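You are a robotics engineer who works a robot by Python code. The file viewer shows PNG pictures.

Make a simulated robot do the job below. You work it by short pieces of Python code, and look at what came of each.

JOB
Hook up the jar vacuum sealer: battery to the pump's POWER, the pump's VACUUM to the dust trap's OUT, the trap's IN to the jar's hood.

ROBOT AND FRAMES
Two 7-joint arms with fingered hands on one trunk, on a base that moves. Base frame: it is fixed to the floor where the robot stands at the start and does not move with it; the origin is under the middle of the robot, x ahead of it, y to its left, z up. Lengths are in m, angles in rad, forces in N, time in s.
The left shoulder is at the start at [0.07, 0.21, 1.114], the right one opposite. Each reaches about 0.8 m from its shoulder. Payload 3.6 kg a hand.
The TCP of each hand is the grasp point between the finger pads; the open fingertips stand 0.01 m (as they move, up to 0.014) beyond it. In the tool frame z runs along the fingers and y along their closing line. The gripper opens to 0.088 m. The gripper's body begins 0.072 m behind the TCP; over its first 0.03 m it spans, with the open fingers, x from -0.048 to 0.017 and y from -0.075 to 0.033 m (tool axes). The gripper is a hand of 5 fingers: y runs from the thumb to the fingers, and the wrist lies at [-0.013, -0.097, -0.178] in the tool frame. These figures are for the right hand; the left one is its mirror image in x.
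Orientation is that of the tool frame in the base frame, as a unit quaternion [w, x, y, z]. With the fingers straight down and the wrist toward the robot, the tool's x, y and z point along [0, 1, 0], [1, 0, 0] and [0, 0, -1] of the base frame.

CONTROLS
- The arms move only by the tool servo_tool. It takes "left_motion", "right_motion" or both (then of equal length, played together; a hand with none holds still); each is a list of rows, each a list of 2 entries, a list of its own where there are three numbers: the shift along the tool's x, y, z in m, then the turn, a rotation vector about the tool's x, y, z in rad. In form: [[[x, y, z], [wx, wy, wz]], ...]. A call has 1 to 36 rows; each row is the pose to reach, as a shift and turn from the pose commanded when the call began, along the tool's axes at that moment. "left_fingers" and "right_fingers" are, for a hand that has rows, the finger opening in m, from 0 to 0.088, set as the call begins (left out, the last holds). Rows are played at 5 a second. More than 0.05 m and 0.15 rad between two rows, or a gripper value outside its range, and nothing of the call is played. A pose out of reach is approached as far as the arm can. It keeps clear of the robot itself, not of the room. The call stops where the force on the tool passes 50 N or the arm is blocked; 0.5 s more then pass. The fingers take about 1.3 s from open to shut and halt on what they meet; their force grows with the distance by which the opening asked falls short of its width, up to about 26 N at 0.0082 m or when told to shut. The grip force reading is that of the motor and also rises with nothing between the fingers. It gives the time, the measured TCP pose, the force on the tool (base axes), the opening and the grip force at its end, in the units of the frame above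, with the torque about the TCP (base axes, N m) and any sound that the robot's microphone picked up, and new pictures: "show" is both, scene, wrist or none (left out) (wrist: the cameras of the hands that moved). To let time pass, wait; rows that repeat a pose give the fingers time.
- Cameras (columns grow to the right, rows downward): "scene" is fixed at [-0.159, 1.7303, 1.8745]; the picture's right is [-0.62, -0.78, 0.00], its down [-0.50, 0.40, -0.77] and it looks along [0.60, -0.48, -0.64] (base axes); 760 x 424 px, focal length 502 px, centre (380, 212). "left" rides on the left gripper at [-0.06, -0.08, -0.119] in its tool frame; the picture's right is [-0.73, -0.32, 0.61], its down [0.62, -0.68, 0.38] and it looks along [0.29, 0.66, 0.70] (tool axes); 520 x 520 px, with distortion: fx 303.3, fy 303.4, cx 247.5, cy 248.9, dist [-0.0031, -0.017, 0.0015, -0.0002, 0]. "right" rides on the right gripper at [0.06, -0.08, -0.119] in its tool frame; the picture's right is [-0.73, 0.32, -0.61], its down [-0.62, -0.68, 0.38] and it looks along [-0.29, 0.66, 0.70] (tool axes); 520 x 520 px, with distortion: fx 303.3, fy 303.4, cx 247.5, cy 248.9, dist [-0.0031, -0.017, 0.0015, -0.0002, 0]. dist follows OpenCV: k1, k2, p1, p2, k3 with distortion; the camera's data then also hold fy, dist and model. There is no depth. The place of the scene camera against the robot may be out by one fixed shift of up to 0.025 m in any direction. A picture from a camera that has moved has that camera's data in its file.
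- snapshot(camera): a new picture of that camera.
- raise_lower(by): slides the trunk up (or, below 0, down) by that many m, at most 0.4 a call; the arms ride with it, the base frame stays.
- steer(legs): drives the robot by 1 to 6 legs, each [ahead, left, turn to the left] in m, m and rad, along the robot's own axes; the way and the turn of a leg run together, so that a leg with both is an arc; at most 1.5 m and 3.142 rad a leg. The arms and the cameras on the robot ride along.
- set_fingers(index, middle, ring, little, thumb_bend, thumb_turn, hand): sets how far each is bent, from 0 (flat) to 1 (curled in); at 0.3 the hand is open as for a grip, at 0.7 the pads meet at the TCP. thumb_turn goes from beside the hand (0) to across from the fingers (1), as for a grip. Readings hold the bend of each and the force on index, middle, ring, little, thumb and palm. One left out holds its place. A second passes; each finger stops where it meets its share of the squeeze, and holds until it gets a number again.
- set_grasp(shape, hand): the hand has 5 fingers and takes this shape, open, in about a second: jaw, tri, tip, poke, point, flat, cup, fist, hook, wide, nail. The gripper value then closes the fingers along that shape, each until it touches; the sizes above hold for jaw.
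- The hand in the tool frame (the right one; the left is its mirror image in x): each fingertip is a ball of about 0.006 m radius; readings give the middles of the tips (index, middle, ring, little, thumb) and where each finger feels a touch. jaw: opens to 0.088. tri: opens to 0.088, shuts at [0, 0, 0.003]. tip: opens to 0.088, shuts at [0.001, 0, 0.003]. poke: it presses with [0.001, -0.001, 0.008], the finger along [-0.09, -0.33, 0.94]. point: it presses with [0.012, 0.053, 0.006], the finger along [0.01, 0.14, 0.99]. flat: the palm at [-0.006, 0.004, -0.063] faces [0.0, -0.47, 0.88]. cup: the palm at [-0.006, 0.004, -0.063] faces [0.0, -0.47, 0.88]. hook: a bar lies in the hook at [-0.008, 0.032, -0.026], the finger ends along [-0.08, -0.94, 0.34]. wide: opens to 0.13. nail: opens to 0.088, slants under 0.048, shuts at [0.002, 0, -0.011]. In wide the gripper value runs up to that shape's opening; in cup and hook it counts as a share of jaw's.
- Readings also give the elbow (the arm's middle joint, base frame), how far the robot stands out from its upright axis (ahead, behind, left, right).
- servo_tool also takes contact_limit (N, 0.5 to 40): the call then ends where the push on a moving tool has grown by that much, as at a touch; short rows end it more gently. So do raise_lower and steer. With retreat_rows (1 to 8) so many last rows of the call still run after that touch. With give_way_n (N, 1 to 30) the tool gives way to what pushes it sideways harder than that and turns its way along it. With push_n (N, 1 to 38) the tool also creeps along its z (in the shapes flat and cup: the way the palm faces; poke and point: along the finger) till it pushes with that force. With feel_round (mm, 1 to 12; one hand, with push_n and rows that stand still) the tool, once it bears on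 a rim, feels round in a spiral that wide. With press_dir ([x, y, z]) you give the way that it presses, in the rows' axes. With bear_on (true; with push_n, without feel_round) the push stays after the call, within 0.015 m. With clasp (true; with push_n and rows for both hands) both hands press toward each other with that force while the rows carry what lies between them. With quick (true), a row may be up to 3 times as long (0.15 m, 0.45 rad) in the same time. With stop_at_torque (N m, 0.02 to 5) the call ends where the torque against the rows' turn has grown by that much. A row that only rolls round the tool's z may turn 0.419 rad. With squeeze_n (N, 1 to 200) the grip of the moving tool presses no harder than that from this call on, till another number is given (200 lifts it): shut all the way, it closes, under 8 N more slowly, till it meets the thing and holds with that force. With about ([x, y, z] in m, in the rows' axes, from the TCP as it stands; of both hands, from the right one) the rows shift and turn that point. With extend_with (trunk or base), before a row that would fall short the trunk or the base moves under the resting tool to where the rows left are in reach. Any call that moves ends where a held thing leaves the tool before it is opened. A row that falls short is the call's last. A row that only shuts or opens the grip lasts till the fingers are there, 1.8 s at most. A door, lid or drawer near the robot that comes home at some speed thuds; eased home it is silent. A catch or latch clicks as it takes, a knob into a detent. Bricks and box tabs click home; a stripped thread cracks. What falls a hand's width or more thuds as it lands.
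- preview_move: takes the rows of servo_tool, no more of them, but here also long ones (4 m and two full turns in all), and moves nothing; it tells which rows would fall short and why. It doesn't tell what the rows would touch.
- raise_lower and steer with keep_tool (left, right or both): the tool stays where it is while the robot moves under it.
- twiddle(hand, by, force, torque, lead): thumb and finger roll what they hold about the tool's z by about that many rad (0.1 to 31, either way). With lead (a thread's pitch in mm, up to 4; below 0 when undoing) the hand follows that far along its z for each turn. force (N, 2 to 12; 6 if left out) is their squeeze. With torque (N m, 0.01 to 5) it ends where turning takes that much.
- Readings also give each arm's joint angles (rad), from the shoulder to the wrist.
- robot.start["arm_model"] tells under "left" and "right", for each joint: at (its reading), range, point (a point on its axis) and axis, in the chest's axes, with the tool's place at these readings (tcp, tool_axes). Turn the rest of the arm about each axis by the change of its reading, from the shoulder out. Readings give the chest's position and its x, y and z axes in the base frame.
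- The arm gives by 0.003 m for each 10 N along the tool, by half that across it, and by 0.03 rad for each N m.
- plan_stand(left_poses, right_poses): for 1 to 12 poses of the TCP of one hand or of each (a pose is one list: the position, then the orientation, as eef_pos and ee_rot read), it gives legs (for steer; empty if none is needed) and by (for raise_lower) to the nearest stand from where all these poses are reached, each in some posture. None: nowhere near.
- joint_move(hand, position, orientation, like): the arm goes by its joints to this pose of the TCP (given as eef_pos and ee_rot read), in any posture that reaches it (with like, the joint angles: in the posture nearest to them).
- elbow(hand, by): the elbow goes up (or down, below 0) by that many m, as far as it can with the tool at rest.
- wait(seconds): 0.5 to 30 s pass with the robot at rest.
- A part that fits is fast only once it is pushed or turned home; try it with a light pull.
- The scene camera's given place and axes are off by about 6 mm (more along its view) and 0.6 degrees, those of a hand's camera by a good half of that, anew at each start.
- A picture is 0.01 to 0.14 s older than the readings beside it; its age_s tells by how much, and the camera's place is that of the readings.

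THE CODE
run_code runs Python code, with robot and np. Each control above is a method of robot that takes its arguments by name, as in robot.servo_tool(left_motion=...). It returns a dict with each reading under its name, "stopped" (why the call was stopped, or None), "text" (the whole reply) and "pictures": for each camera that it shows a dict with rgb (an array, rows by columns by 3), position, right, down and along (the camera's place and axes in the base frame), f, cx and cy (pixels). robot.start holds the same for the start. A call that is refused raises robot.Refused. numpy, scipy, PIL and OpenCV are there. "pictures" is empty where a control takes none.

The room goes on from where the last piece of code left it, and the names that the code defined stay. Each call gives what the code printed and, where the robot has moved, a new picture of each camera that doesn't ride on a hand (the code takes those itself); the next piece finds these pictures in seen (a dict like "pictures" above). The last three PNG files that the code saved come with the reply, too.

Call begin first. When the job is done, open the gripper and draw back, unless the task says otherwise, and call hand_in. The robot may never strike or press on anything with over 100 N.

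Request:
begin()

```text
The code runs in /workdir/runs/start0.
time_s: 0.0
left_eef_pos: [0.524, 0.2207, 1.0737]
left_ee_rot: [-0.001, 0.707, 0.707, 0.0]
left_force: [0.6, -0.5, -0.5]
left_moment: [-0.01, -0.05, 0.03]
left_width: 0.0878
left_gripper_force: 0.0
left_shape: jaw
left_bend: [0.3, 0.3, 0.3, 0.3, 0.3, 0.97]
left_finger forces: [0.0, 0.0, 0.0, 0.1, 0.0, 0.0]
left_fingertips: [[-0.0052, 0.0497, 0.002], [0.0089, 0.0499, 0.0026], [0.0233, 0.0494, 0.0002], [0.0353, 0.0475, -0.0159], [0.0005, -0.0501, 0.0011]]
left_joint angles: [1.946, 1.005, -1.573, 1.96, 1.346, -1.414, 0.972]
left_elbow: [0.2468, 0.4537, 1.1826]
right_eef_pos: [0.551, -0.1514, 1.0459]
right_ee_rot: [-0.001, 0.707, 0.707, 0.0]
right_force: [0.4, 0.6, 0.2]
right_moment: [-0.03, 0.0, 0.0]
right_width: 0.0874
right_gripper_force: 0.1
right_shape: jaw
right_bend: [0.3, 0.3, 0.3, 0.3, 0.3, 0.97]
right_finger forces: [0.1, 0.0, 0.0, 0.1, 0.1, 0.1]
right_fingertips: [[0.0054, 0.0489, 0.002], [-0.0085, 0.0501, 0.0029], [-0.0232, 0.0499, -0.0001], [-0.0357, 0.0477, -0.0164], [0.0001, -0.0497, 0.0013]]
right_joint angles: [1.845, 0.794, -1.557, 1.883, -1.901, 1.414, -2.028]
right_elbow: [0.2992, -0.4078, 1.1757]
trunk travel left (down, up): [-0.65, 0.29]
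robot x, y, heading: [0.0004, -0.002, 0.005]
stands out: [0.615, 0.267, 0.519, 0.472]
chest position: [0.0028, 0.0011, 1.1147]
chest axes: [[1.0, 0.0, -0.0029], [0.0, 1.0, -0.0003], [0.0029, 0.0003, 1.0]]
at 0 s; pictures: scene
```

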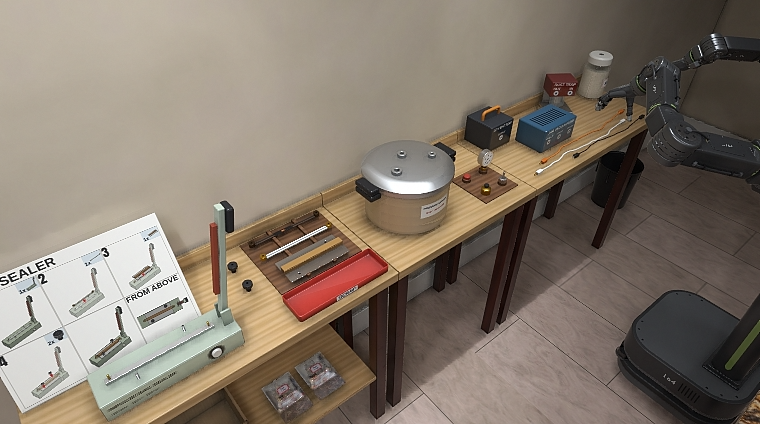

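```python
from PIL import Image
import cv2
print(robot.start.keys())
def save(p,name,scale=1,crop=None):
    im=Image.fromarray(np.asarray(p['rgb']).astype(np.uint8))
    if crop: im=im.crop(crop)
    if scale!=1: im=im.resize((int(im.width*scale),int(im.height*scale)),Image.LANCZOS)
    im.save(name)
s=robot.snapshot(camera='scene')
print(s.keys())
sc=s['pictures']['scene']
print({k:v for k,v in sc.items() if k!='rgb'})
save(sc,'sc.png',5,(440,30,680,210))
for c in ['left','right']:
    p=robot.snapshot(camera=c)['pictures'][c]
    print({k:v for k,v in p.items() if k!='rgb'})
    save(p,c+'.png',2)
print(robot.start['arm_model'])
```

```text
dict_keys(['stopped', 'text', 'time_s', 'left_eef_pos', 'left_ee_rot', 'left_force', 'left_moment', 'left_width', 'left_gripper_force', 'left_shape', 'left_bend', 'left_finger forces', 'left_fingertips', 'left_joint angles', 'left_elbow', 'right_eef_pos', 'right_ee_rot', 'right_force', 'right_moment', 'right_width', 'right_gripper_force', 'right_shape', 'right_bend', 'right_finger forces', 'right_fingertips', 'right_joint angles', 'right_elbow', 'trunk travel left (down, up)', 'robot x, y, heading', 'stands out', 'chest position', 'chest axes', 'pictures', 'arm_model'])
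dict_keys(['stopped', 'text', 'taken', 'pictures'])
{'position': array([-0.159 ,  1.7303,  1.8745]), 'right': array([-0.6236, -0.7817,  0.    ]), 'down': array([-0.4974,  0.3968, -0.7715]), 'along': array([ 0.6031, -0.4811, -0.6363]), 'f': 502.1, 'cx': 380.0, 'cy': 212.0, 'age_s': 0.103}
{'position': array([0.4439, 0.1603, 1.1936]), 'right': array([-0.3245, -0.7262, -0.6062]), 'down': array([-0.6811,  0.6241, -0.3829]), 'along': array([ 0.6564,  0.2886, -0.6971]), 'f': 303.3, 'cx': 247.5, 'cy': 248.9, 'fy': 303.4, 'dist': array([-0.0031, -0.017 ,  0.0015, -0.0002,  0.    ]), 'model': 'radial', 'age_s': 0.096}
{'position': array([ 0.4707, -0.0915,  1.1659]), 'right': array([ 0.323 , -0.7241,  0.6094]), 'down': array([-0.6802, -0.6253, -0.3826]), 'along': array([ 0.658 , -0.291 , -0.6945]), 'f': 303.3, 'cx': 247.5, 'cy': 248.9, 'fy': 303.4, 'dist': array([-0.0031, -0.017 ,  0.0015, -0.0002,  0.    ]), 'model': 'radial', 'age_s': 0.102}
{'left': {'at': [1.94604, 1.00583, -1.57272, 1.96018, 1.34582, -1.41302, 0.97232], 'range': [[-1.15192, 2.96706], [-0.40143, 2.56563], [-2.56563, 2.56563], [0.03491, 2.51327], [-2.86234, 2.86234], [-1.41372, 1.41372], [-3.00197, 3.00197]], 'point': [[0.0668, 0.1421, 0.0004], [0.0668, 0.21, 0.0004], [0.1126, 0.2877, 0.0186], [0.2423, 0.4535, 0.0701], [0.3145, 0.3943, 0.0986], [0.421, 0.2327, 0.1405], [0.4543, 0.2327, 0.0967]], 'axis': [[0.0, -1.0, -0.0003], [-0.3692, -0.0002, 0.9293], [-0.4975, -0.8446, -0.1979], [0.3677, 0.0013, -0.9299], [-0.538, 0.816, -0.2116], [-0.6574, -0.5633, -0.5005], [-0.6056, -0.0003, 0.7958]], 'slides': [False, False, False, False, False, False, False], 'tcp': [0.5188, 0.2202, -0.0369], 'tool_axes': [[0.0, 1.0, 0.0004], [1.0, 0.0, 0.0047], [0.0047, 0.0004, -1.0]]}, 'right': {'at': [1.84464, 0.79465, -1.55701, 1.88321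, -1.90014, 1.41302, -2.02877], 'range': [[-1.15192, 2.96706], [-0.40143, 2.56563], [-2.56563, 2.56563], [0.03491, 2.51327], [-2.86234, 2.86234], [-1.41372, 1.41372], [-3.00197, 3.00197]], 'point': [[0.0668, -0.1426, 0.0003], [0.0668, -0.2106, 0.0003], [0.1288, -0.2763, 0.0179], [0.2934, -0.4091, 0.065], [0.3594, -0.3401, 0.0852], [0.447, -0.1647, 0.1128], [0.4803, -0.1647, 0.0691]], 'axis': [[0.0, -1.0, -0.0003], [0.2732, 0.0002, -0.9619], [0.6738, -0.7137, 0.1912], [-0.2827, -0.0099, 0.9592], [0.4426, 0.8858, 0.1396], [-0.7138, 0.4422, -0.543], [0.6055, 0.0002, -0.7958]], 'slides': [False, False, False, False, False, False, False], 'tcp': [0.5447, -0.152, -0.0645], 'tool_axes': [[0.0, 1.0, 0.0003], [1.0, 0.0, 0.0047], [0.0047, 0.0003, -1.0]]}}
at 0 s; pictures: sc.png, left.png, right.png
```

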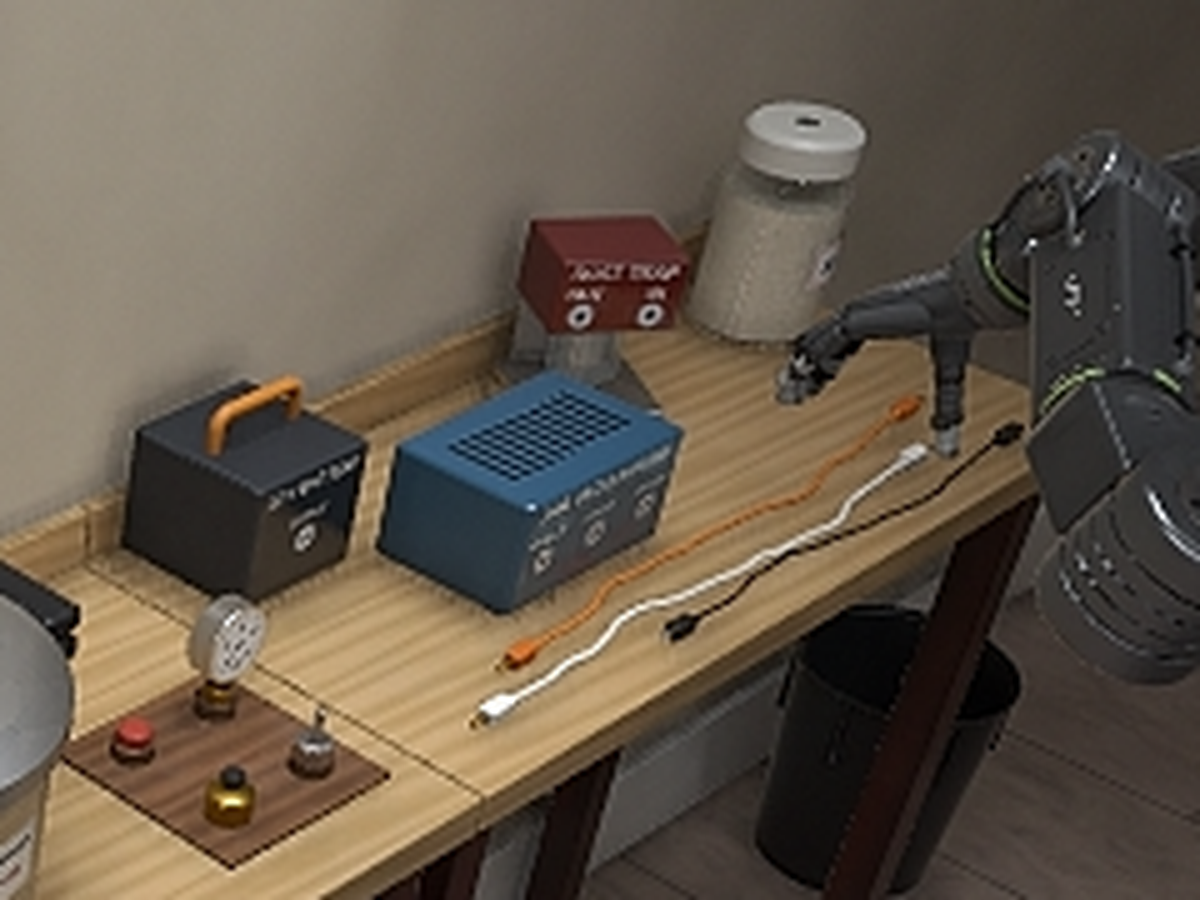

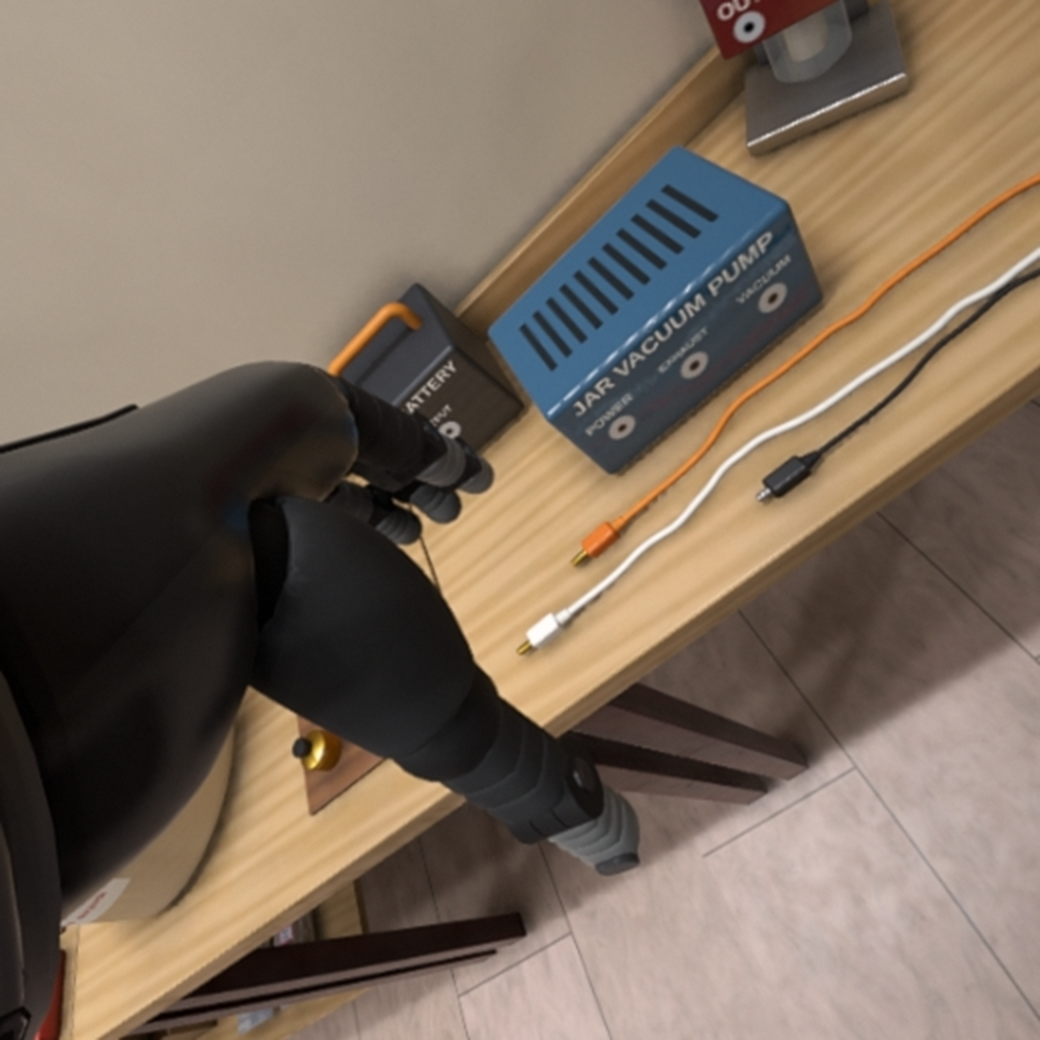

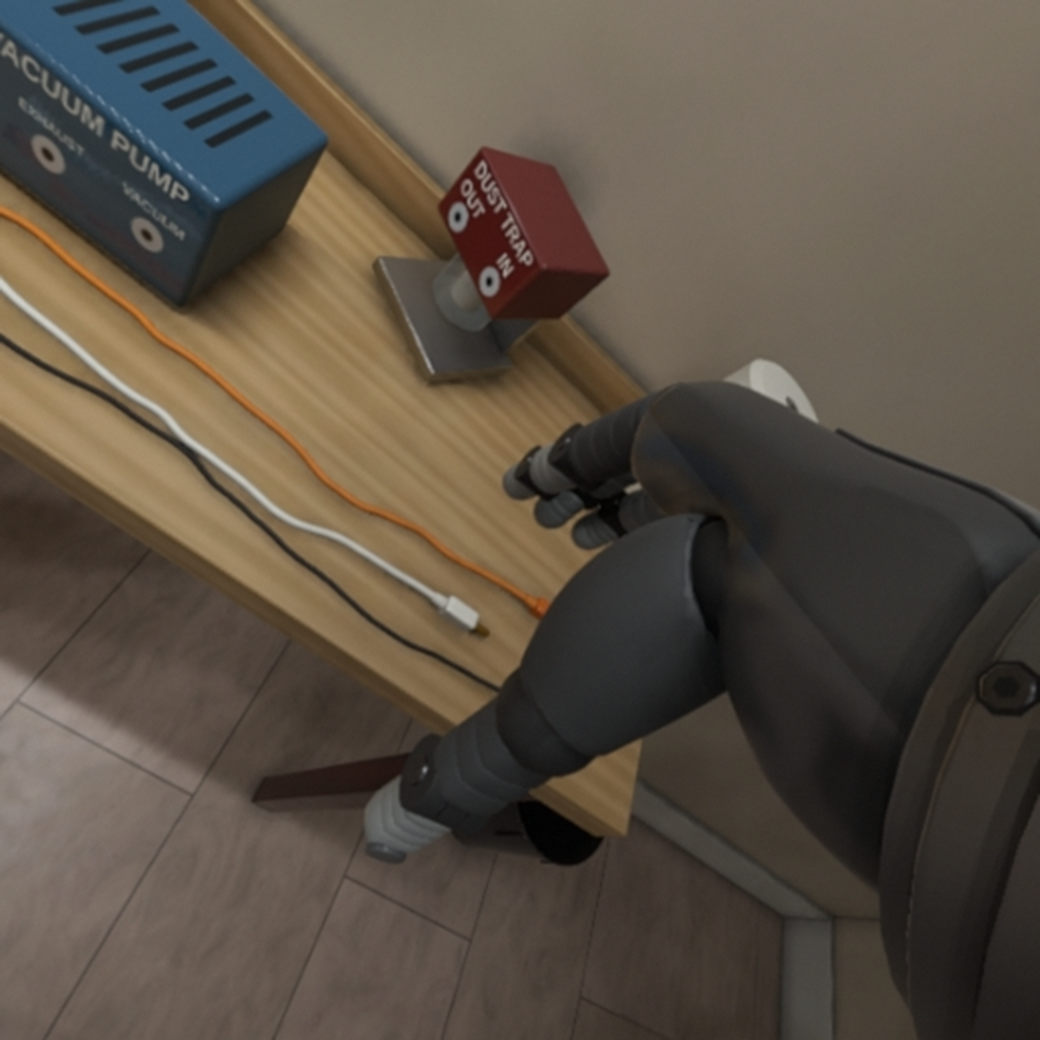

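```python
from scipy.spatial.transform import Rotation as Ro
import time, pickle
np.set_printoptions(precision=4,suppress=True,linewidth=160)
ST={'r':robot.start}
def upd(r):
    if 'left_eef_pos' in r: ST['r']=r
    return r
def q2R(q): return Ro.from_quat([q[1],q[2],q[3],q[0]]).as_matrix()
def R2q(R):
    q=Ro.from_matrix(R).as_quat(); return [float(q[3]),float(q[0]),float(q[1]),float(q[2])]
def pose(h):
    r=ST['r']; return np.array(r[h+'_eef_pos'],float),q2R(r[h+'_ee_rot'])
PICS={}
def snap(c,name=None,scale=2):
    p=robot.snapshot(camera=c)['pictures'][c]
    if name:
        PICS[name]=p
        if scale: save(p,name+'.png',scale)
    return p
def Kof(p): return np.array([[p['f'],0,p['cx']],[0,p.get('fy',p['f']),p['cy']],[0,0,1.]])
def Rc(p): return np.array([p['right'],p['down'],p['along']]).T
def ray(p,uv):
    d=p.get('dist',np.zeros(5))
    x=cv2.undistortPoints(np.array([[uv]],float),Kof(p),np.array(d,float))[0,0]
    v=Rc(p)@np.array([x[0],x[1],1]); return np.array(p['position']),v/np.linalg.norm(v)
def proj(p,X):
    X=np.atleast_2d(X).astype(float); Y=(X-p['position'])@Rc(p)
    uv,_=cv2.projectPoints(Y.reshape(-1,1,3),np.zeros(3),np.zeros(3),Kof(p),np.array(p.get('dist',np.zeros(5)),float))
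    return uv.reshape(-1,2).squeeze()
def onz(p,uv,z):
    o,v=ray(p,uv); return o+v*(z-o[2])/v[2]
def tri(obs):
    A=np.zeros((3,3));b=np.zeros(3)
    for p,uv in obs:
        o,v=ray(p,uv);M=np.eye(3)-np.outer(v,v);A+=M;b+=M@o
    X=np.linalg.solve(A,b)
    return X,[np.round(proj(p,X)-np.array(uv),1) for p,uv in obs]
L0=snap('left','L0',0);R0=snap('right','R0',0)
def h(u,v): return (u/2-.25,v/2-.25)
def s5(u,v): return (440+u/5-.4,30+v/5-.4)
print('vac',tri([(L0,h(772,297)),(R0,h(147,235))]), tri([(L0,h(772,297)),(R0,h(147,235)),(sc,s5(645,505))]))
print('exh',tri([(L0,h(694,365)),(R0,h(48,154))]))
print('out',tri([(L0,h(749,27)),(R0,h(458,217))]))
print('pow',tri([(L0,h(622,428)),(sc,s5(543,560))]))
print('bat',tri([(L0,h(450,431)),(sc,s5(305,538))]))
print('in',tri([(R0,h(490,281)),(sc,s5(651,315))]))
print('pumpcorner',tri([(L0,h(822,298)),(R0,h(181,307))]))
print('trapbase',tri([(L0,h(750,150)),(R0,h(377,262))]))
print('white L',tri([(L0,h(543,631)),(sc,s5(497,707))]))
print('white R',tri([(R0,h(460,612)),(sc,s5(913,455))]))
print('or L',tri([(L0,h(600,540)),(sc,s5(521,654))]))
print('bl L',tri([(L0,h(786,477)),(sc,s5(682,627))]))
print('jar',tri([(R0,h(792,403)),(sc,s5(808,122))]))
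```

```text
vac (array([0.7508, 0.0556, 0.8428]), [array([-0.8, -1. ]), array([-1. ,  1.1])]) (array([0.742 , 0.0542, 0.8519]), [array([ 2.2, -2.9]), array([-3.5, -0.2]), array([-0.8,  0. ])])
exh (array([0.7507, 0.1224, 0.841 ]), [array([-0.9, -1.1]), array([-1.1,  1.3])])
out (array([ 0.9194, -0.0703,  0.9028]), [array([-0.7, -1.3]), array([-1.,  1.])])
pow (array([0.7359, 0.1885, 0.8543]), [array([-0.4, -0.5]), array([0.1, 0.2])])
bat (array([0.8666, 0.3125, 0.8568]), [array([-0.9, -1.2]), array([0.2, 0.7])])
in (array([ 0.872 , -0.1182,  0.914 ]), [array([-0.3,  0.3]), array([-0.1, -0.1])])
pumpcorner (array([0.7551, 0.0239, 0.8027]), [array([-1.2, -1.4]), array([-1.3,  1.5])])
trapbase (array([ 0.9283, -0.0407,  0.8092]), [array([-0.9, -1.3]), array([-1. ,  1.2])])
white L (array([0.6632, 0.3275, 0.8176]), [array([-0.2, -0.2]), array([0. , 0.1])])
white R (array([ 0.6815, -0.2467,  0.8238]), [array([-2.4,  4.1]), array([-1.1, -1.1])])
or L (array([0.6969, 0.2545, 0.8161]), [array([-0.2, -0.2]), array([0. , 0.1])])
bl L (array([0.6444, 0.1285, 0.8178]), [array([1.1, 0.9]), array([-0.3, -0.3])])
jar (array([ 0.9008, -0.3468,  1.012 ]), [array([ 1.6, -0.5]), array([-0.2,  0.5])])
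at 0 s; pictures: none, as the robot has not moved
```

```python
def brief(r,hs=('left','right')):
    s='t=%.1f stopped=%s'%(r['time_s'],r['stopped'])
    for hd in hs:
        s+='\n %s pos %s F %s M %s w %.4f g %.1f ff %s'%(hd,r[hd+'_eef_pos'],r[hd+'_force'],r[hd+'_moment'],r[hd+'_width'],r[hd+'_gripper_force'],r[hd+'_finger forces'])
    for k in r:
        if 'sound' in k or 'heard' in k: s+='\n %s: %s'%(k,r[k])
    print(s)
def rows_to(hd,wps,step=0.03,astep=0.12,start=None):
    p0,Ra=start if start else pose(hd)
    rows=[];pp,Rp=p0,Ra
    for (p1,R1) in wps:
        p1=np.array(p1,float); R1=Rp if R1 is None else R1
        rv=Ro.from_matrix(Rp.T@R1).as_rotvec()
        n=max(1,int(np.ceil(max(np.linalg.norm(p1-pp)/step,np.linalg.norm(rv)/astep))))
        for i in range(1,n+1):
            t=i/n; p=pp+(p1-pp)*t; R=Rp@Ro.from_rotvec(rv*t).as_matrix()
            rows.append([list(map(float,Ra.T@(p-p0))),list(map(float,Ro.from_matrix(Ra.T@R).as_rotvec()))])
        pp,Rp=p1,R1
    return rows
def move(hd,p,R=None,step=0.03,astep=0.12,fingers=None,hold=0,quiet=False,**kw):
    rows=rows_to(hd,[(p,R)],step,astep)
    rows+= [rows[-1]]*hold
    assert len(rows)<=36,len(rows)
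    a={hd+'_motion':rows}
    if fingers is not None: a[hd+'_fingers']=fingers
    r=upd(robot.servo_tool(**a,**kw))
    if not quiet: brief(r,(hd,))
    return r
def prev(hd,wps):
    rows=rows_to(hd,wps,0.1,0.4)
    r=robot.preview_move(**{hd+'_motion':rows}); return r['text']
for sh in ['tip','nail','tri','jaw']:
    r=upd(robot.set_grasp(shape=sh,hand='right'))
    print(sh,r['right_fingertips'],r['right_bend'],r['right_width'])
    for w in [0.03,0.012]:
        r=upd(robot.servo_tool(right_motion=[[[0,0,0],[0,0,0]]]*3,right_fingers=w))
        print('   ',w,r['right_fingertips'],r['right_bend'],r['right_width'])
    snap('right','R_'+sh,0)
print(r['text'])
im=Image.new('RGB',(1040,1040))
for i,sh in enumerate(['tip','nail','tri','jaw']): im.paste(Image.fromarray(PICS['R_'+sh]['rgb']),(520*(i%2),520*(i//2)))
im.save('shapes.png')
```

```text
tip [[0.0016, 0.0477, 0.0018], [-0.0086, -0.0027, -0.0362], [-0.0208, -0.0055, -0.0426], [-0.031, -0.007, -0.0465], [0.0001, -0.0497, 0.0013]] [0.31, 0.9, 0.92, 0.92, 0.33, 0.97] 0.0861
    0.03 [[0.0007, 0.0206, 0.0035], [-0.0077, -0.0032, -0.04], [-0.0216, -0.0059, -0.0461], [-0.0309, -0.007, -0.0527], [-0.0001, -0.0229, 0.0033]] [0.56, 0.93, 0.95, 0.96, 0.57, 1.0] 0.0281
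    0.012 [[0.001, 0.0095, 0.0027], [-0.0067, -0.0038, -0.039], [-0.0216, -0.0059, -0.0461], [-0.0309, -0.007, -0.0527], [-0.0003, -0.011, 0.0018]] [0.66, 0.93, 0.95, 0.96, 0.65, 1.0] 0.0104
nail [[0.0004, 0.0475, 0.0019], [-0.0067, -0.0038, -0.039], [-0.0216, -0.0059, -0.0461], [-0.0296, -0.0074, -0.0523], [-0.0004, -0.0502, 0.0011]] [0.31, 0.93, 0.95, 0.96, 0.34, 1.0] 0.0822
    0.03 [[0.0008, 0.0209, -0.0108], [-0.0067, -0.0028, -0.0392], [-0.0216, -0.0059, -0.0461], [-0.0317, -0.0067, -0.0526], [0.0001, -0.0216, -0.0113]] [0.67, 0.93, 0.95, 0.96, 0.5, 1.0] 0.0294
    0.012 [[0.0032, 0.0128, -0.0101], [-0.0077, -0.0034, -0.0387], [-0.0216, -0.0059, -0.0461], [-0.0299, -0.0068, -0.0524], [0.0017, -0.0137, -0.0116]] [0.73, 0.93, 0.95, 0.96, 0.5, 1.0] 0.0122
tri [[0.0072, 0.0482, 0.0029], [-0.008, 0.0452, 0.0035], [-0.0216, -0.0059, -0.0461], [-0.0299, -0.0068, -0.0524], [0.0007, -0.0492, 0.0014]] [0.32, 0.34, 0.95, 0.96, 0.35, 0.98] 0.0778
    0.03 [[0.0076, 0.0207, 0.0029], [-0.008, 0.0202, 0.004], [-0.0212, -0.0064, -0.0466], [-0.0304, -0.0077, -0.0521], [0.0003, -0.0208, 0.003]] [0.56, 0.56, 0.95, 0.96, 0.58, 1.0] 0.0269
    0.012 [[0.0076, 0.0126, 0.0044], [-0.0073, 0.0113, 0.0037], [-0.0212, -0.0064, -0.0466], [-0.0304, -0.0077, -0.0521], [-0.0001, -0.0129, 0.0031]] [0.64, 0.64, 0.95, 0.96, 0.65, 1.0] 0.01
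jaw [[0.0059, 0.0488, 0.0023], [-0.009, 0.0488, 0.0038], [-0.0228, 0.0423, 0.0018], [-0.0369, 0.0416, -0.0129], [0.0001, -0.0488, 0.002]] [0.3, 0.31, 0.37, 0.38, 0.34, 0.98] 0.0829
    0.03 [[0.0055, 0.0209, 0.0026], [-0.0086, 0.0201, 0.0032], [-0.0228, 0.0215, 0.0009], [-0.0349, 0.0224, -0.0097], [0.0004, -0.0207, 0.0033]] [0.57, 0.57, 0.57, 0.56, 0.57, 1.0] 0.0299
    0.012 [[0.0054, 0.0112, 0.0026], [-0.0085, 0.0116, 0.0036], [-0.0231, 0.0119, -0.0004], [-0.0364, 0.0143, -0.0106], [-0.0003, -0.012, 0.0023]] [0.65, 0.65, 0.64, 0.64, 0.65, 1.0] 0.0115
time_s: 16.9
left_eef_pos: [0.5238, 0.2209, 1.074]
left_ee_rot: [-0.001, 0.707, 0.707, 0.0]
left_force: [0.3, -0.6, 0.8]
left_mean force: [0.02, -0.31, 0.06]
left_moment: [0.03, -0.01, -0.02]
left_width: 0.0878
left_gripper_force: 0.0
left_shape: jaw
left_bend: [0.3, 0.3, 0.3, 0.3, 0.3, 0.97]
left_finger forces: [0.0, 0.0, 0.0, 0.1, 0.0, 0.0]
left_fingertips: [[-0.0052, 0.0497, 0.002], [0.0089, 0.0499, 0.0026], [0.0233, 0.0494, 0.0002], [0.0353, 0.0475, -0.0159], [0.0005, -0.0501, 0.0011]]
left_joint angles: [1.946, 1.005, -1.573, 1.96, 1.347, -1.414, 0.972]
left_elbow: [0.2468, 0.4537, 1.1826]
right_eef_pos: [0.5497, -0.1511, 1.0466]
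right_ee_rot: [-0.001, 0.707, 0.707, 0.0]
right_force: [0.1, -0.3, 0.0]
right_mean force: [0.08, -0.09, 0.01]
right_moment: [0.0, 0.0, 0.01]
right_width: 0.0115
right_gripper_force: 0.0
right_shape: jaw
right_bend: [0.65, 0.65, 0.64, 0.64, 0.65, 1.0]
right_finger forces: [0.1, 0.1, 0.0, 0.0, 0.0, 0.0]
right_fingertips: [[0.0054, 0.0112, 0.0026], [-0.0085, 0.0116, 0.0036], [-0.0231, 0.0119, -0.0004], [-0.0364, 0.0143, -0.0106], [-0.0003, -0.012, 0.0023]]
right_joint angles: [1.847, 0.798, -1.555, 1.887, -1.897, 1.415, -2.03]
right_elbow: [0.2973, -0.4101, 1.1768]
right joints allow a turn about the tool's z of: [1.222, -0.698]
trunk travel left (down, up): [-0.65, 0.29]
robot x, y, heading: [0.0004, -0.002, 0.005]
stands out: [0.595, 0.267, 0.519, 0.472]
chest position: [0.0028, 0.0011, 1.1147]
chest axes: [[1.0, 0.0, -0.0029], [0.0, 1.0, -0.0002], [0.0029, 0.0002, 1.0]]
at 17 s; pictures: scene, shapes.png
```

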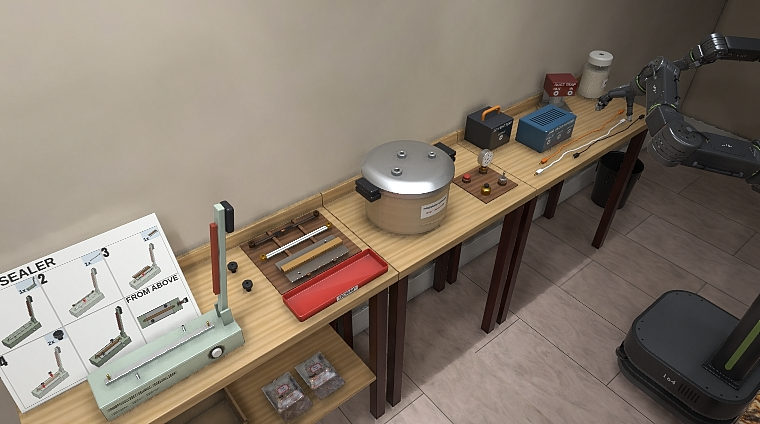

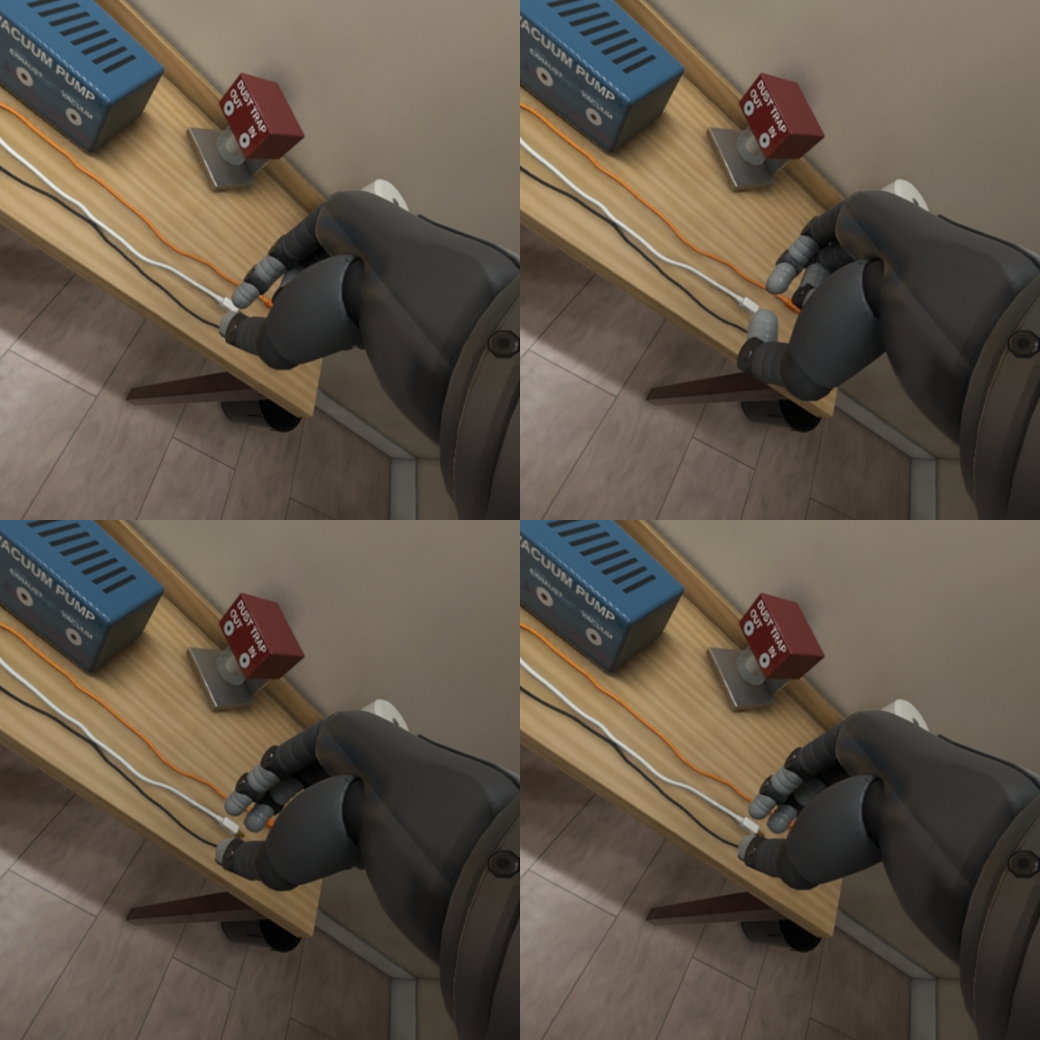

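```python
AM=robot.start['arm_model']
def chest():
    r=ST['r']; return np.array(r['chest position']),np.array(r['chest axes']).T
def fk(hd,q,full=False):
    m=AM[hd];T=np.eye(4);pts=[];axs=[]
    for i in range(7):
        a=np.array(m['axis'][i]);a=a/np.linalg.norm(a);p=np.array(m['point'][i])
        pts.append(T[:3,:3]@p+T[:3,3]);axs.append(T[:3,:3]@a)
        R=Ro.from_rotvec(a*(q[i]-m['at'][i])).as_matrix();E=np.eye(4);E[:3,:3]=R;E[:3,3]=p-R@p;T=T@E
    P=T[:3,:3]@np.array(m['tcp'])+T[:3,3];R=T[:3,:3]@np.array(m['tool_axes']).T
    return (P,R,np.array(pts),np.array(axs)) if full else (P,R)
def fkw(hd,q,ch=None):
    c,C=ch or chest();P,R,pts,axs=fk(hd,q,True);return c+C@P,C@R,c+pts@C.T
from scipy.optimize import least_squares
def ik(hd,p,R,q0=None,ch=None,margin=0.03):
    c,C=ch or chest();pc=C.T@(np.array(p)-c);Rc_=C.T@R
    rg=np.array(AM[hd]['range']);lo=rg[:,0]+margin;hi=rg[:,1]-margin
    q0=np.clip(np.array(ST['r'][hd+'_joint angles'] if q0 is None else q0,float),lo+1e-4,hi-1e-4)
    def f(q):
        P,Rr=fk(hd,q);return np.r_[(P-pc)*10,Ro.from_matrix(Rc_.T@Rr).as_rotvec()*2,(q-q0)*0.003]
    s=least_squares(f,q0,bounds=(lo,hi),max_nfev=60);e=f(s.x)
    return s.x,np.linalg.norm(e[:3])/10,np.linalg.norm(e[3:6])/2
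for hd in ['left','right']:
    print(fkw(hd,ST['r'][hd+'_joint angles']),pose(hd))
RD=np.array([[0,1,0],[1,0,0],[0,0,-1.]]).T
def Rz(a): return Ro.from_rotvec([0,0,np.radians(a)]).as_matrix()
def Ry(a): return Ro.from_rotvec([0,np.radians(a),0]).as_matrix()
def Rx(a): return Ro.from_rotvec([np.radians(a),0,0]).as_matrix()
r=upd(robot.set_grasp(shape='tri',hand='left'));r=upd(robot.set_grasp(shape='tri',hand='right'))
print(prev('left',[([0.62,0.30,0.95],RD)]))
print(prev('right',[([0.62,-0.40,0.98],RD)]))
```

```text
(array([0.5213, 0.2211, 1.076 ]), array([[ 0.0006,  1.    ,  0.    ],
       [ 1.    , -0.0006,  0.0008],
       [ 0.0008,  0.    , -1.    ]]), array([[0.0696, 0.1432, 1.1149],
       [0.0696, 0.2111, 1.1149],
       [0.1155, 0.2888, 1.1329],
       [0.2455, 0.4545, 1.1841],
       [0.3178, 0.3952, 1.2123],
       [0.4243, 0.2335, 1.2539],
       [0.4574, 0.2335, 1.2099]])) (array([0.5238, 0.2209, 1.074 ]), array([[ 0.    ,  1.    , -0.0014],
       [ 1.    ,  0.    ,  0.0014],
       [ 0.0014, -0.0014, -1.    ]]))
(array([ 0.5461, -0.1515,  1.05  ]), array([[-0.0011,  1.    ,  0.002 ],
       [ 1.    ,  0.0011,  0.0005],
       [ 0.0005,  0.002 , -1.    ]]), array([[ 0.0696, -0.1415,  1.1148],
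       [ 0.0696, -0.2095,  1.1148],
       [ 0.1314, -0.2754,  1.1324],
       [ 0.2956, -0.4088,  1.1793],
       [ 0.3615, -0.3397,  1.1997],
       [ 0.4489, -0.1643,  1.2275],
       [ 0.4821, -0.1643,  1.1837]])) (array([ 0.5497, -0.1511,  1.0466]), array([[ 0.    ,  1.    , -0.0014],
       [ 1.    ,  0.    ,  0.0014],
       [ 0.0014, -0.0014, -1.    ]]))
every row is in reach
left fingertips at the last pose, as now bent (base frame): [[0.669, 0.292, 0.949], [0.67, 0.306, 0.948], [0.614, 0.32, 0.998], [0.613, 0.329, 1.002], [0.57, 0.299, 0.95]]
every row is in reach
right fingertips at the last pose, as now bent (base frame): [[0.668, -0.394, 0.978], [0.669, -0.408, 0.977], [0.612, -0.422, 1.024], [0.613, -0.432, 1.029], [0.571, -0.401, 0.98]]
at 19 s; pictures: scene
```

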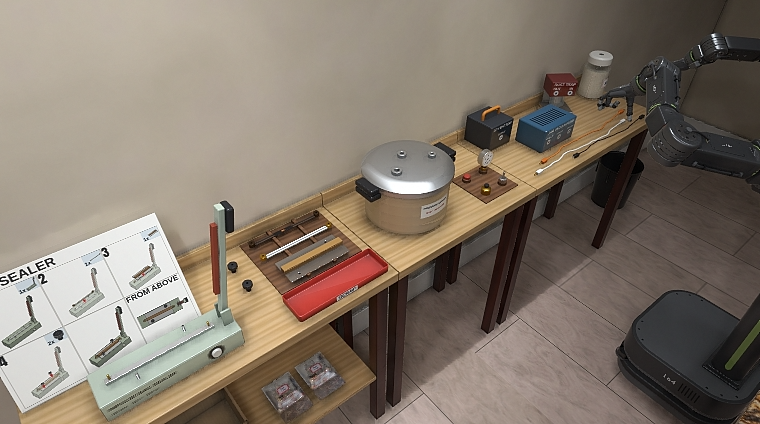

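```python
print('corner',onz(R0,h(810,920),0.08),onz(R0,h(640,785),0.08),onz(R0,h(785,1030),0.0))
print('table corner',onz(R0,h(628,815),0.80),onz(R0,h(0,425),0.80),onz(L0,h(1040,365),0.80),onz(L0,h(545,715),0.80))
r=move('left',[0.60,0.36,0.95],RD,fingers=0.04)
r=move('right',[0.60,-0.42,1.0],RD,fingers=0.04)
L1=snap('left','L1');R1=snap('right','R1')
```

```text
corner [ 1.0621 -1.9632  0.08  ] [ 1.0861 -1.2208  0.08  ] [ 0.8001 -1.9859  0.    ]
table corner [ 0.6503 -0.4646  0.8   ] [0.6218 0.0305 0.8   ] [ 0.6173 -0.0138  0.8   ] [0.6163 0.3617 0.8   ]
t=21.5 stopped=None
 left pos [0.6003, 0.3606, 0.9525] F [0.1, -0.2, -0.6] M [0.0, -0.03, -0.01] w 0.0400 g 0.1 ff [0.0, 0.2, 0.0, 0.0, 0.0, 0.0]
t=24.1 stopped=None
 right pos [0.5999, -0.4232, 1.001] F [-0.2, 0.1, -0.5] M [-0.01, 0.0, -0.01] w 0.0390 g 0.0 ff [0.0, 0.0, 0.1, 0.0, 0.1, 0.1]
at 24 s; pictures: scene, L1.png, R1.png
```

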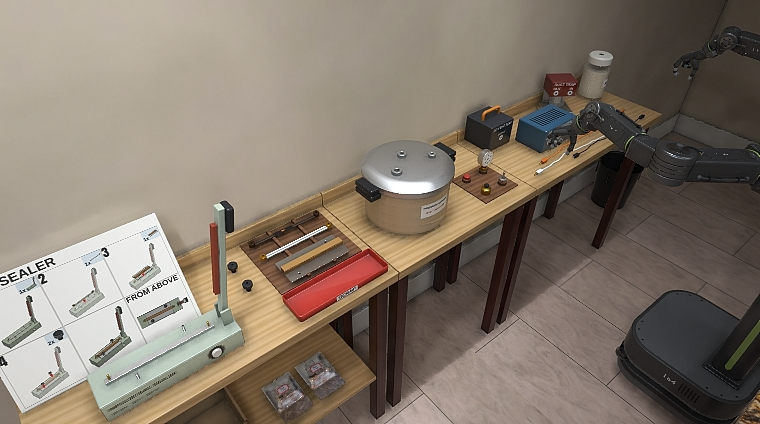

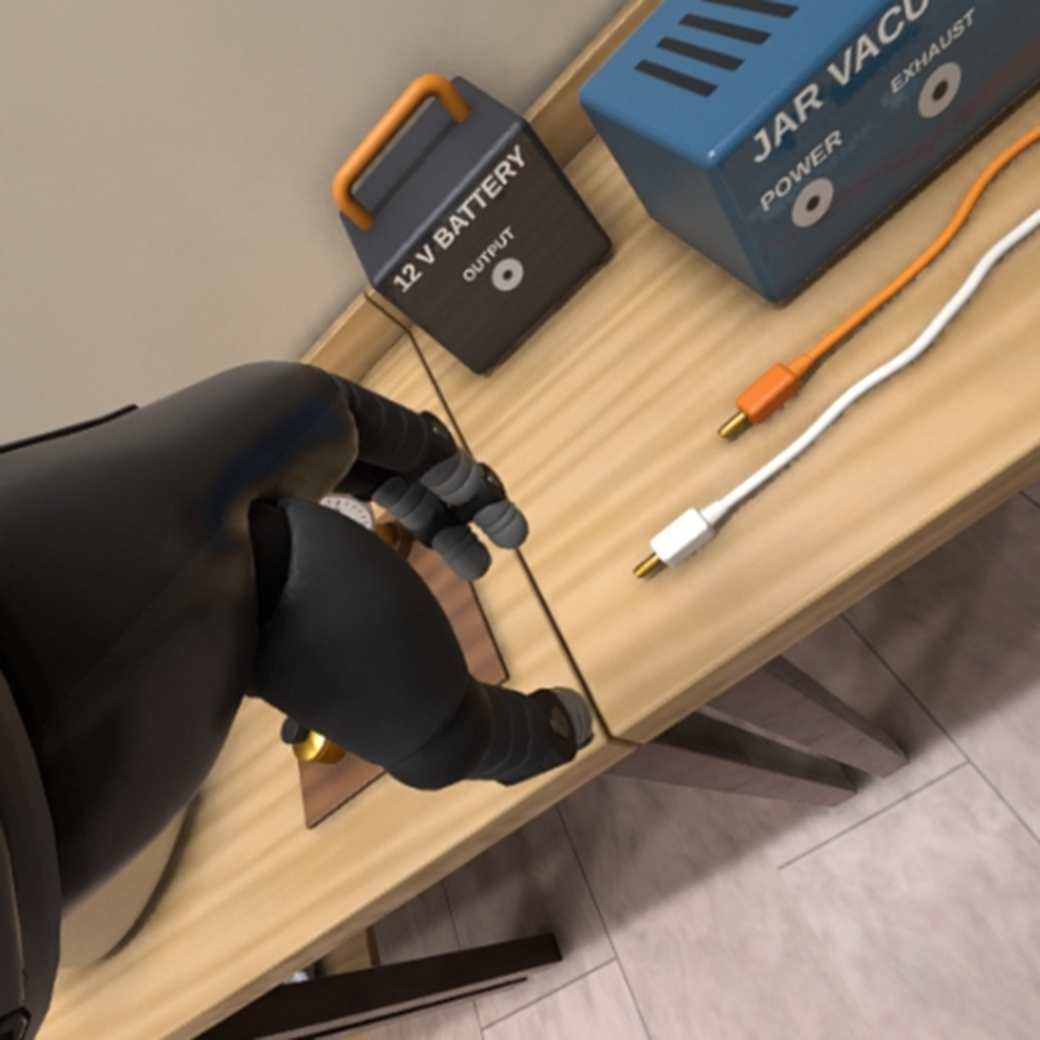

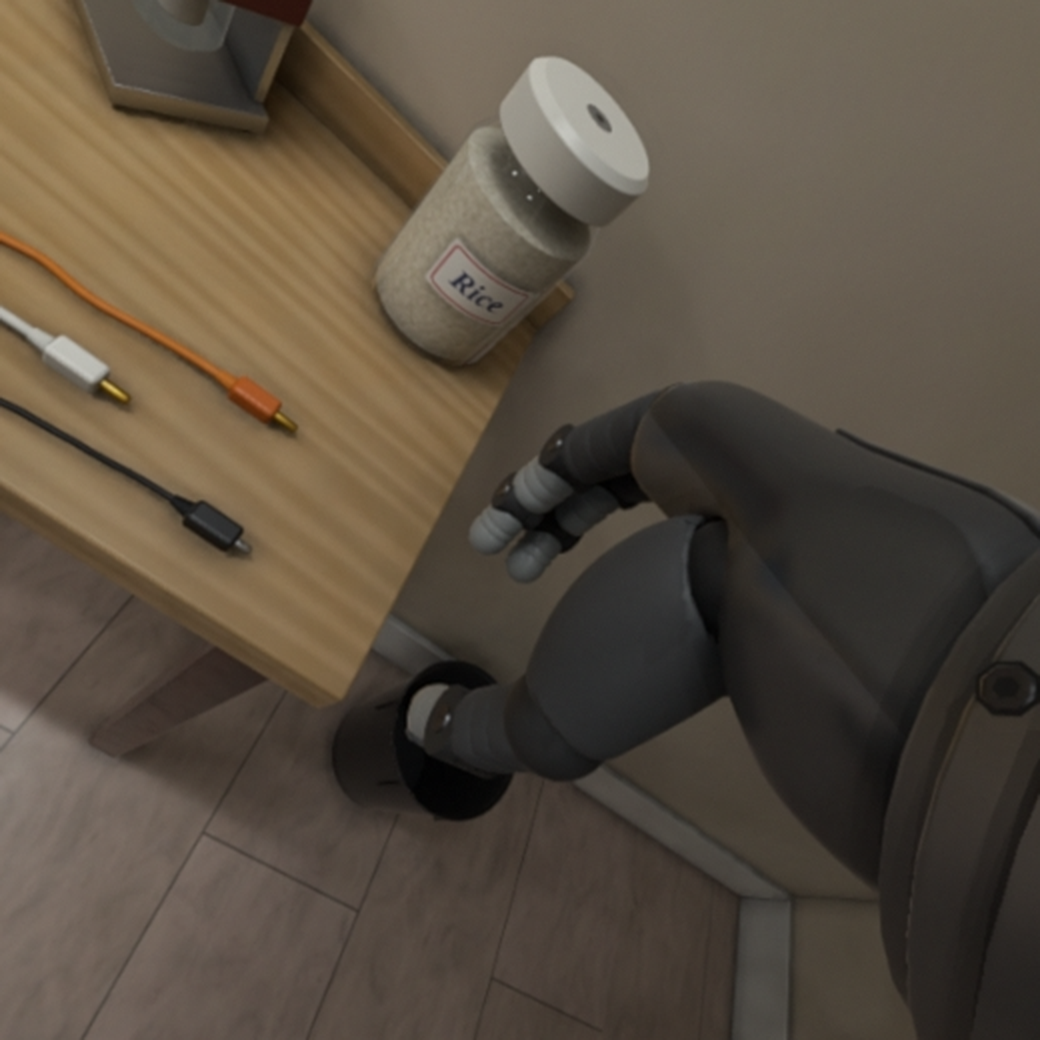

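```python
r=upd(robot.raise_lower(by=0.12)); brief(r)
print(r['chest position'])
def okq(hd,p,R):
    q,e1,e2=ik(hd,p,R); return np.round(q,2),round(e1,4),round(e2,3)
VL=[([0.62,0.22,0.95],RD),([0.58,0.15,0.97],Rz(-30)@RD),([0.62,0.10,0.99],Rz(-20)@Ry(15)@RD),([0.60,0.20,0.95],Rz(-35)@Ry(-20)@RD),([0.58,0.22,1.0],Rz(-10)@Rx(-25)@RD),([0.60,0.12,0.96],Rz(15)@Rx(15)@RD)]
for p,R in VL: print(okq('left',p,R))
print(prev('left',VL[:3]))
```

```text
t=25.9 stopped=None
 left pos [0.599, 0.3584, 1.0722] F [0.4, 0.3, 0.2] M [0.05, 0.01, -0.01] w 0.0400 g 0.1 ff [0.0, 0.0, 0.1, 0.0, 0.1, 0.0]
 right pos [0.6003, -0.4216, 1.1205] F [0.1, 0.3, -0.2] M [-0.02, 0.01, 0.04] w 0.0390 g 0.1 ff [0.0, 0.0, 0.0, 0.0, 0.0, 0.0]
[0.0032, 0.0005, 1.2348]
(array([ 1.49,  0.79, -1.8 ,  1.56,  0.94, -0.89,  1.06]), np.float64(0.0), np.float64(0.0))
(array([ 1.55,  0.8 , -1.81,  1.69,  1.19, -0.73,  0.55]), np.float64(0.0), np.float64(0.0))
(array([ 1.59,  0.44, -1.77,  1.25,  1.46, -1.06,  0.52]), np.float64(0.0), np.float64(0.0))
(array([ 1.38,  0.99, -1.79,  1.65,  1.07, -0.23,  0.4 ]), np.float64(0.0), np.float64(0.0))
(array([ 1.5 ,  1.04, -1.72,  1.64,  1.61, -0.6 ,  0.52]), np.float64(0.0), np.float64(0.0))
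(array([ 1.6 ,  0.36, -1.93,  1.49,  0.93, -1.38,  1.47]), np.float64(0.0), np.float64(0.0))
every row is in reach
left fingertips at the last pose, as now bent (base frame): [[0.642, 0.087, 0.982], [0.646, 0.1, 0.982], [0.634, 0.119, 1.037], [0.638, 0.128, 1.043], [0.596, 0.111, 0.996]]
at 26 s; pictures: scene
```

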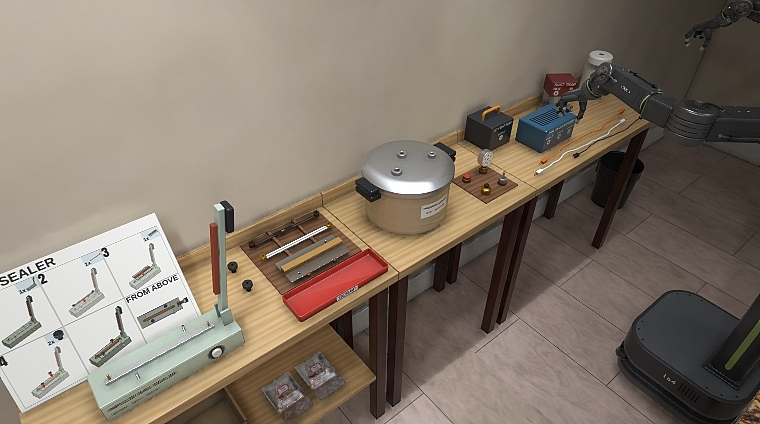

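```python
POSES={}
def snapp(c,name,scale=0):
    robot.wait(seconds=0.5); upd(robot.wait(seconds=0.5))
    p=snap(c,name,scale); POSES[name]=pose(c); return p
for i,(p,R) in enumerate(VL):
    r=move('left',p,R,quiet=True); 
    if r['stopped']: brief(r);break
    snapp('left','LV%d'%i)
def sheet(names,fn,cols=3,scale=1):
    n=len(names);rows=(n+cols-1)//cols
    im=Image.new('RGB',(520*cols,520*rows))
    for i,k in enumerate(names): im.paste(Image.fromarray(PICS[k]['rgb']),(520*(i%cols),520*(i//cols)))
    if scale!=1: im=im.resize((int(im.width*scale),int(im.height*scale)),Image.LANCZOS)
    im.save(fn)
sheet(['LV%d'%i for i in range(6)],'lv.png')
r=move('left',[0.52,0.36,1.0],RD)
Mx=np.diag([1,-1,1.]);Mt=np.diag([-1,1,1.])
VR=[(np.array([p[0],0.12-p[1],p[2]]),Mx@R@Mt) for p,R in VL]
for p,R in VR: print(p,okq('right',p,R))
```

```text
t=45.4 stopped=None
 left pos [0.517, 0.3615, 0.998] F [-0.9, 0.0, 0.0] M [0.01, -0.03, -0.01] w 0.0400 g 0.0 ff [0.0, 0.1, 0.0, 0.0, 0.0, 0.0]
[ 0.62 -0.1   0.95] (array([ 1.5 ,  0.5 , -1.82,  1.5 , -2.26,  1.02, -1.85]), np.float64(0.0), np.float64(0.0))
[ 0.58 -0.03  0.97] (array([ 1.5 ,  0.5 , -1.75,  1.6 , -2.1 ,  0.86, -2.33]), np.float64(0.0), np.float64(0.0))
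[0.62 0.02 0.99] (array([ 1.58,  0.1 , -1.79,  1.01, -1.67,  1.07, -2.52]), np.float64(0.0), np.float64(0.0))
[ 0.6  -0.08  0.95] (array([ 1.15,  0.74, -1.48,  1.68, -2.51,  0.53, -2.41]), np.float64(0.0), np.float64(0.0))
[ 0.58 -0.1   1.  ] (array([ 1.46,  0.8 , -1.68,  1.7 , -1.93,  0.67, -2.11]), np.float64(0.0), np.float64(0.0))
[0.6  0.   0.96] (array([ 1.61, -0.02, -2.  ,  1.17, -2.05,  1.38, -1.62]), np.float64(0.0), np.float64(0.0))
at 45 s; pictures: scene, lv.png
```

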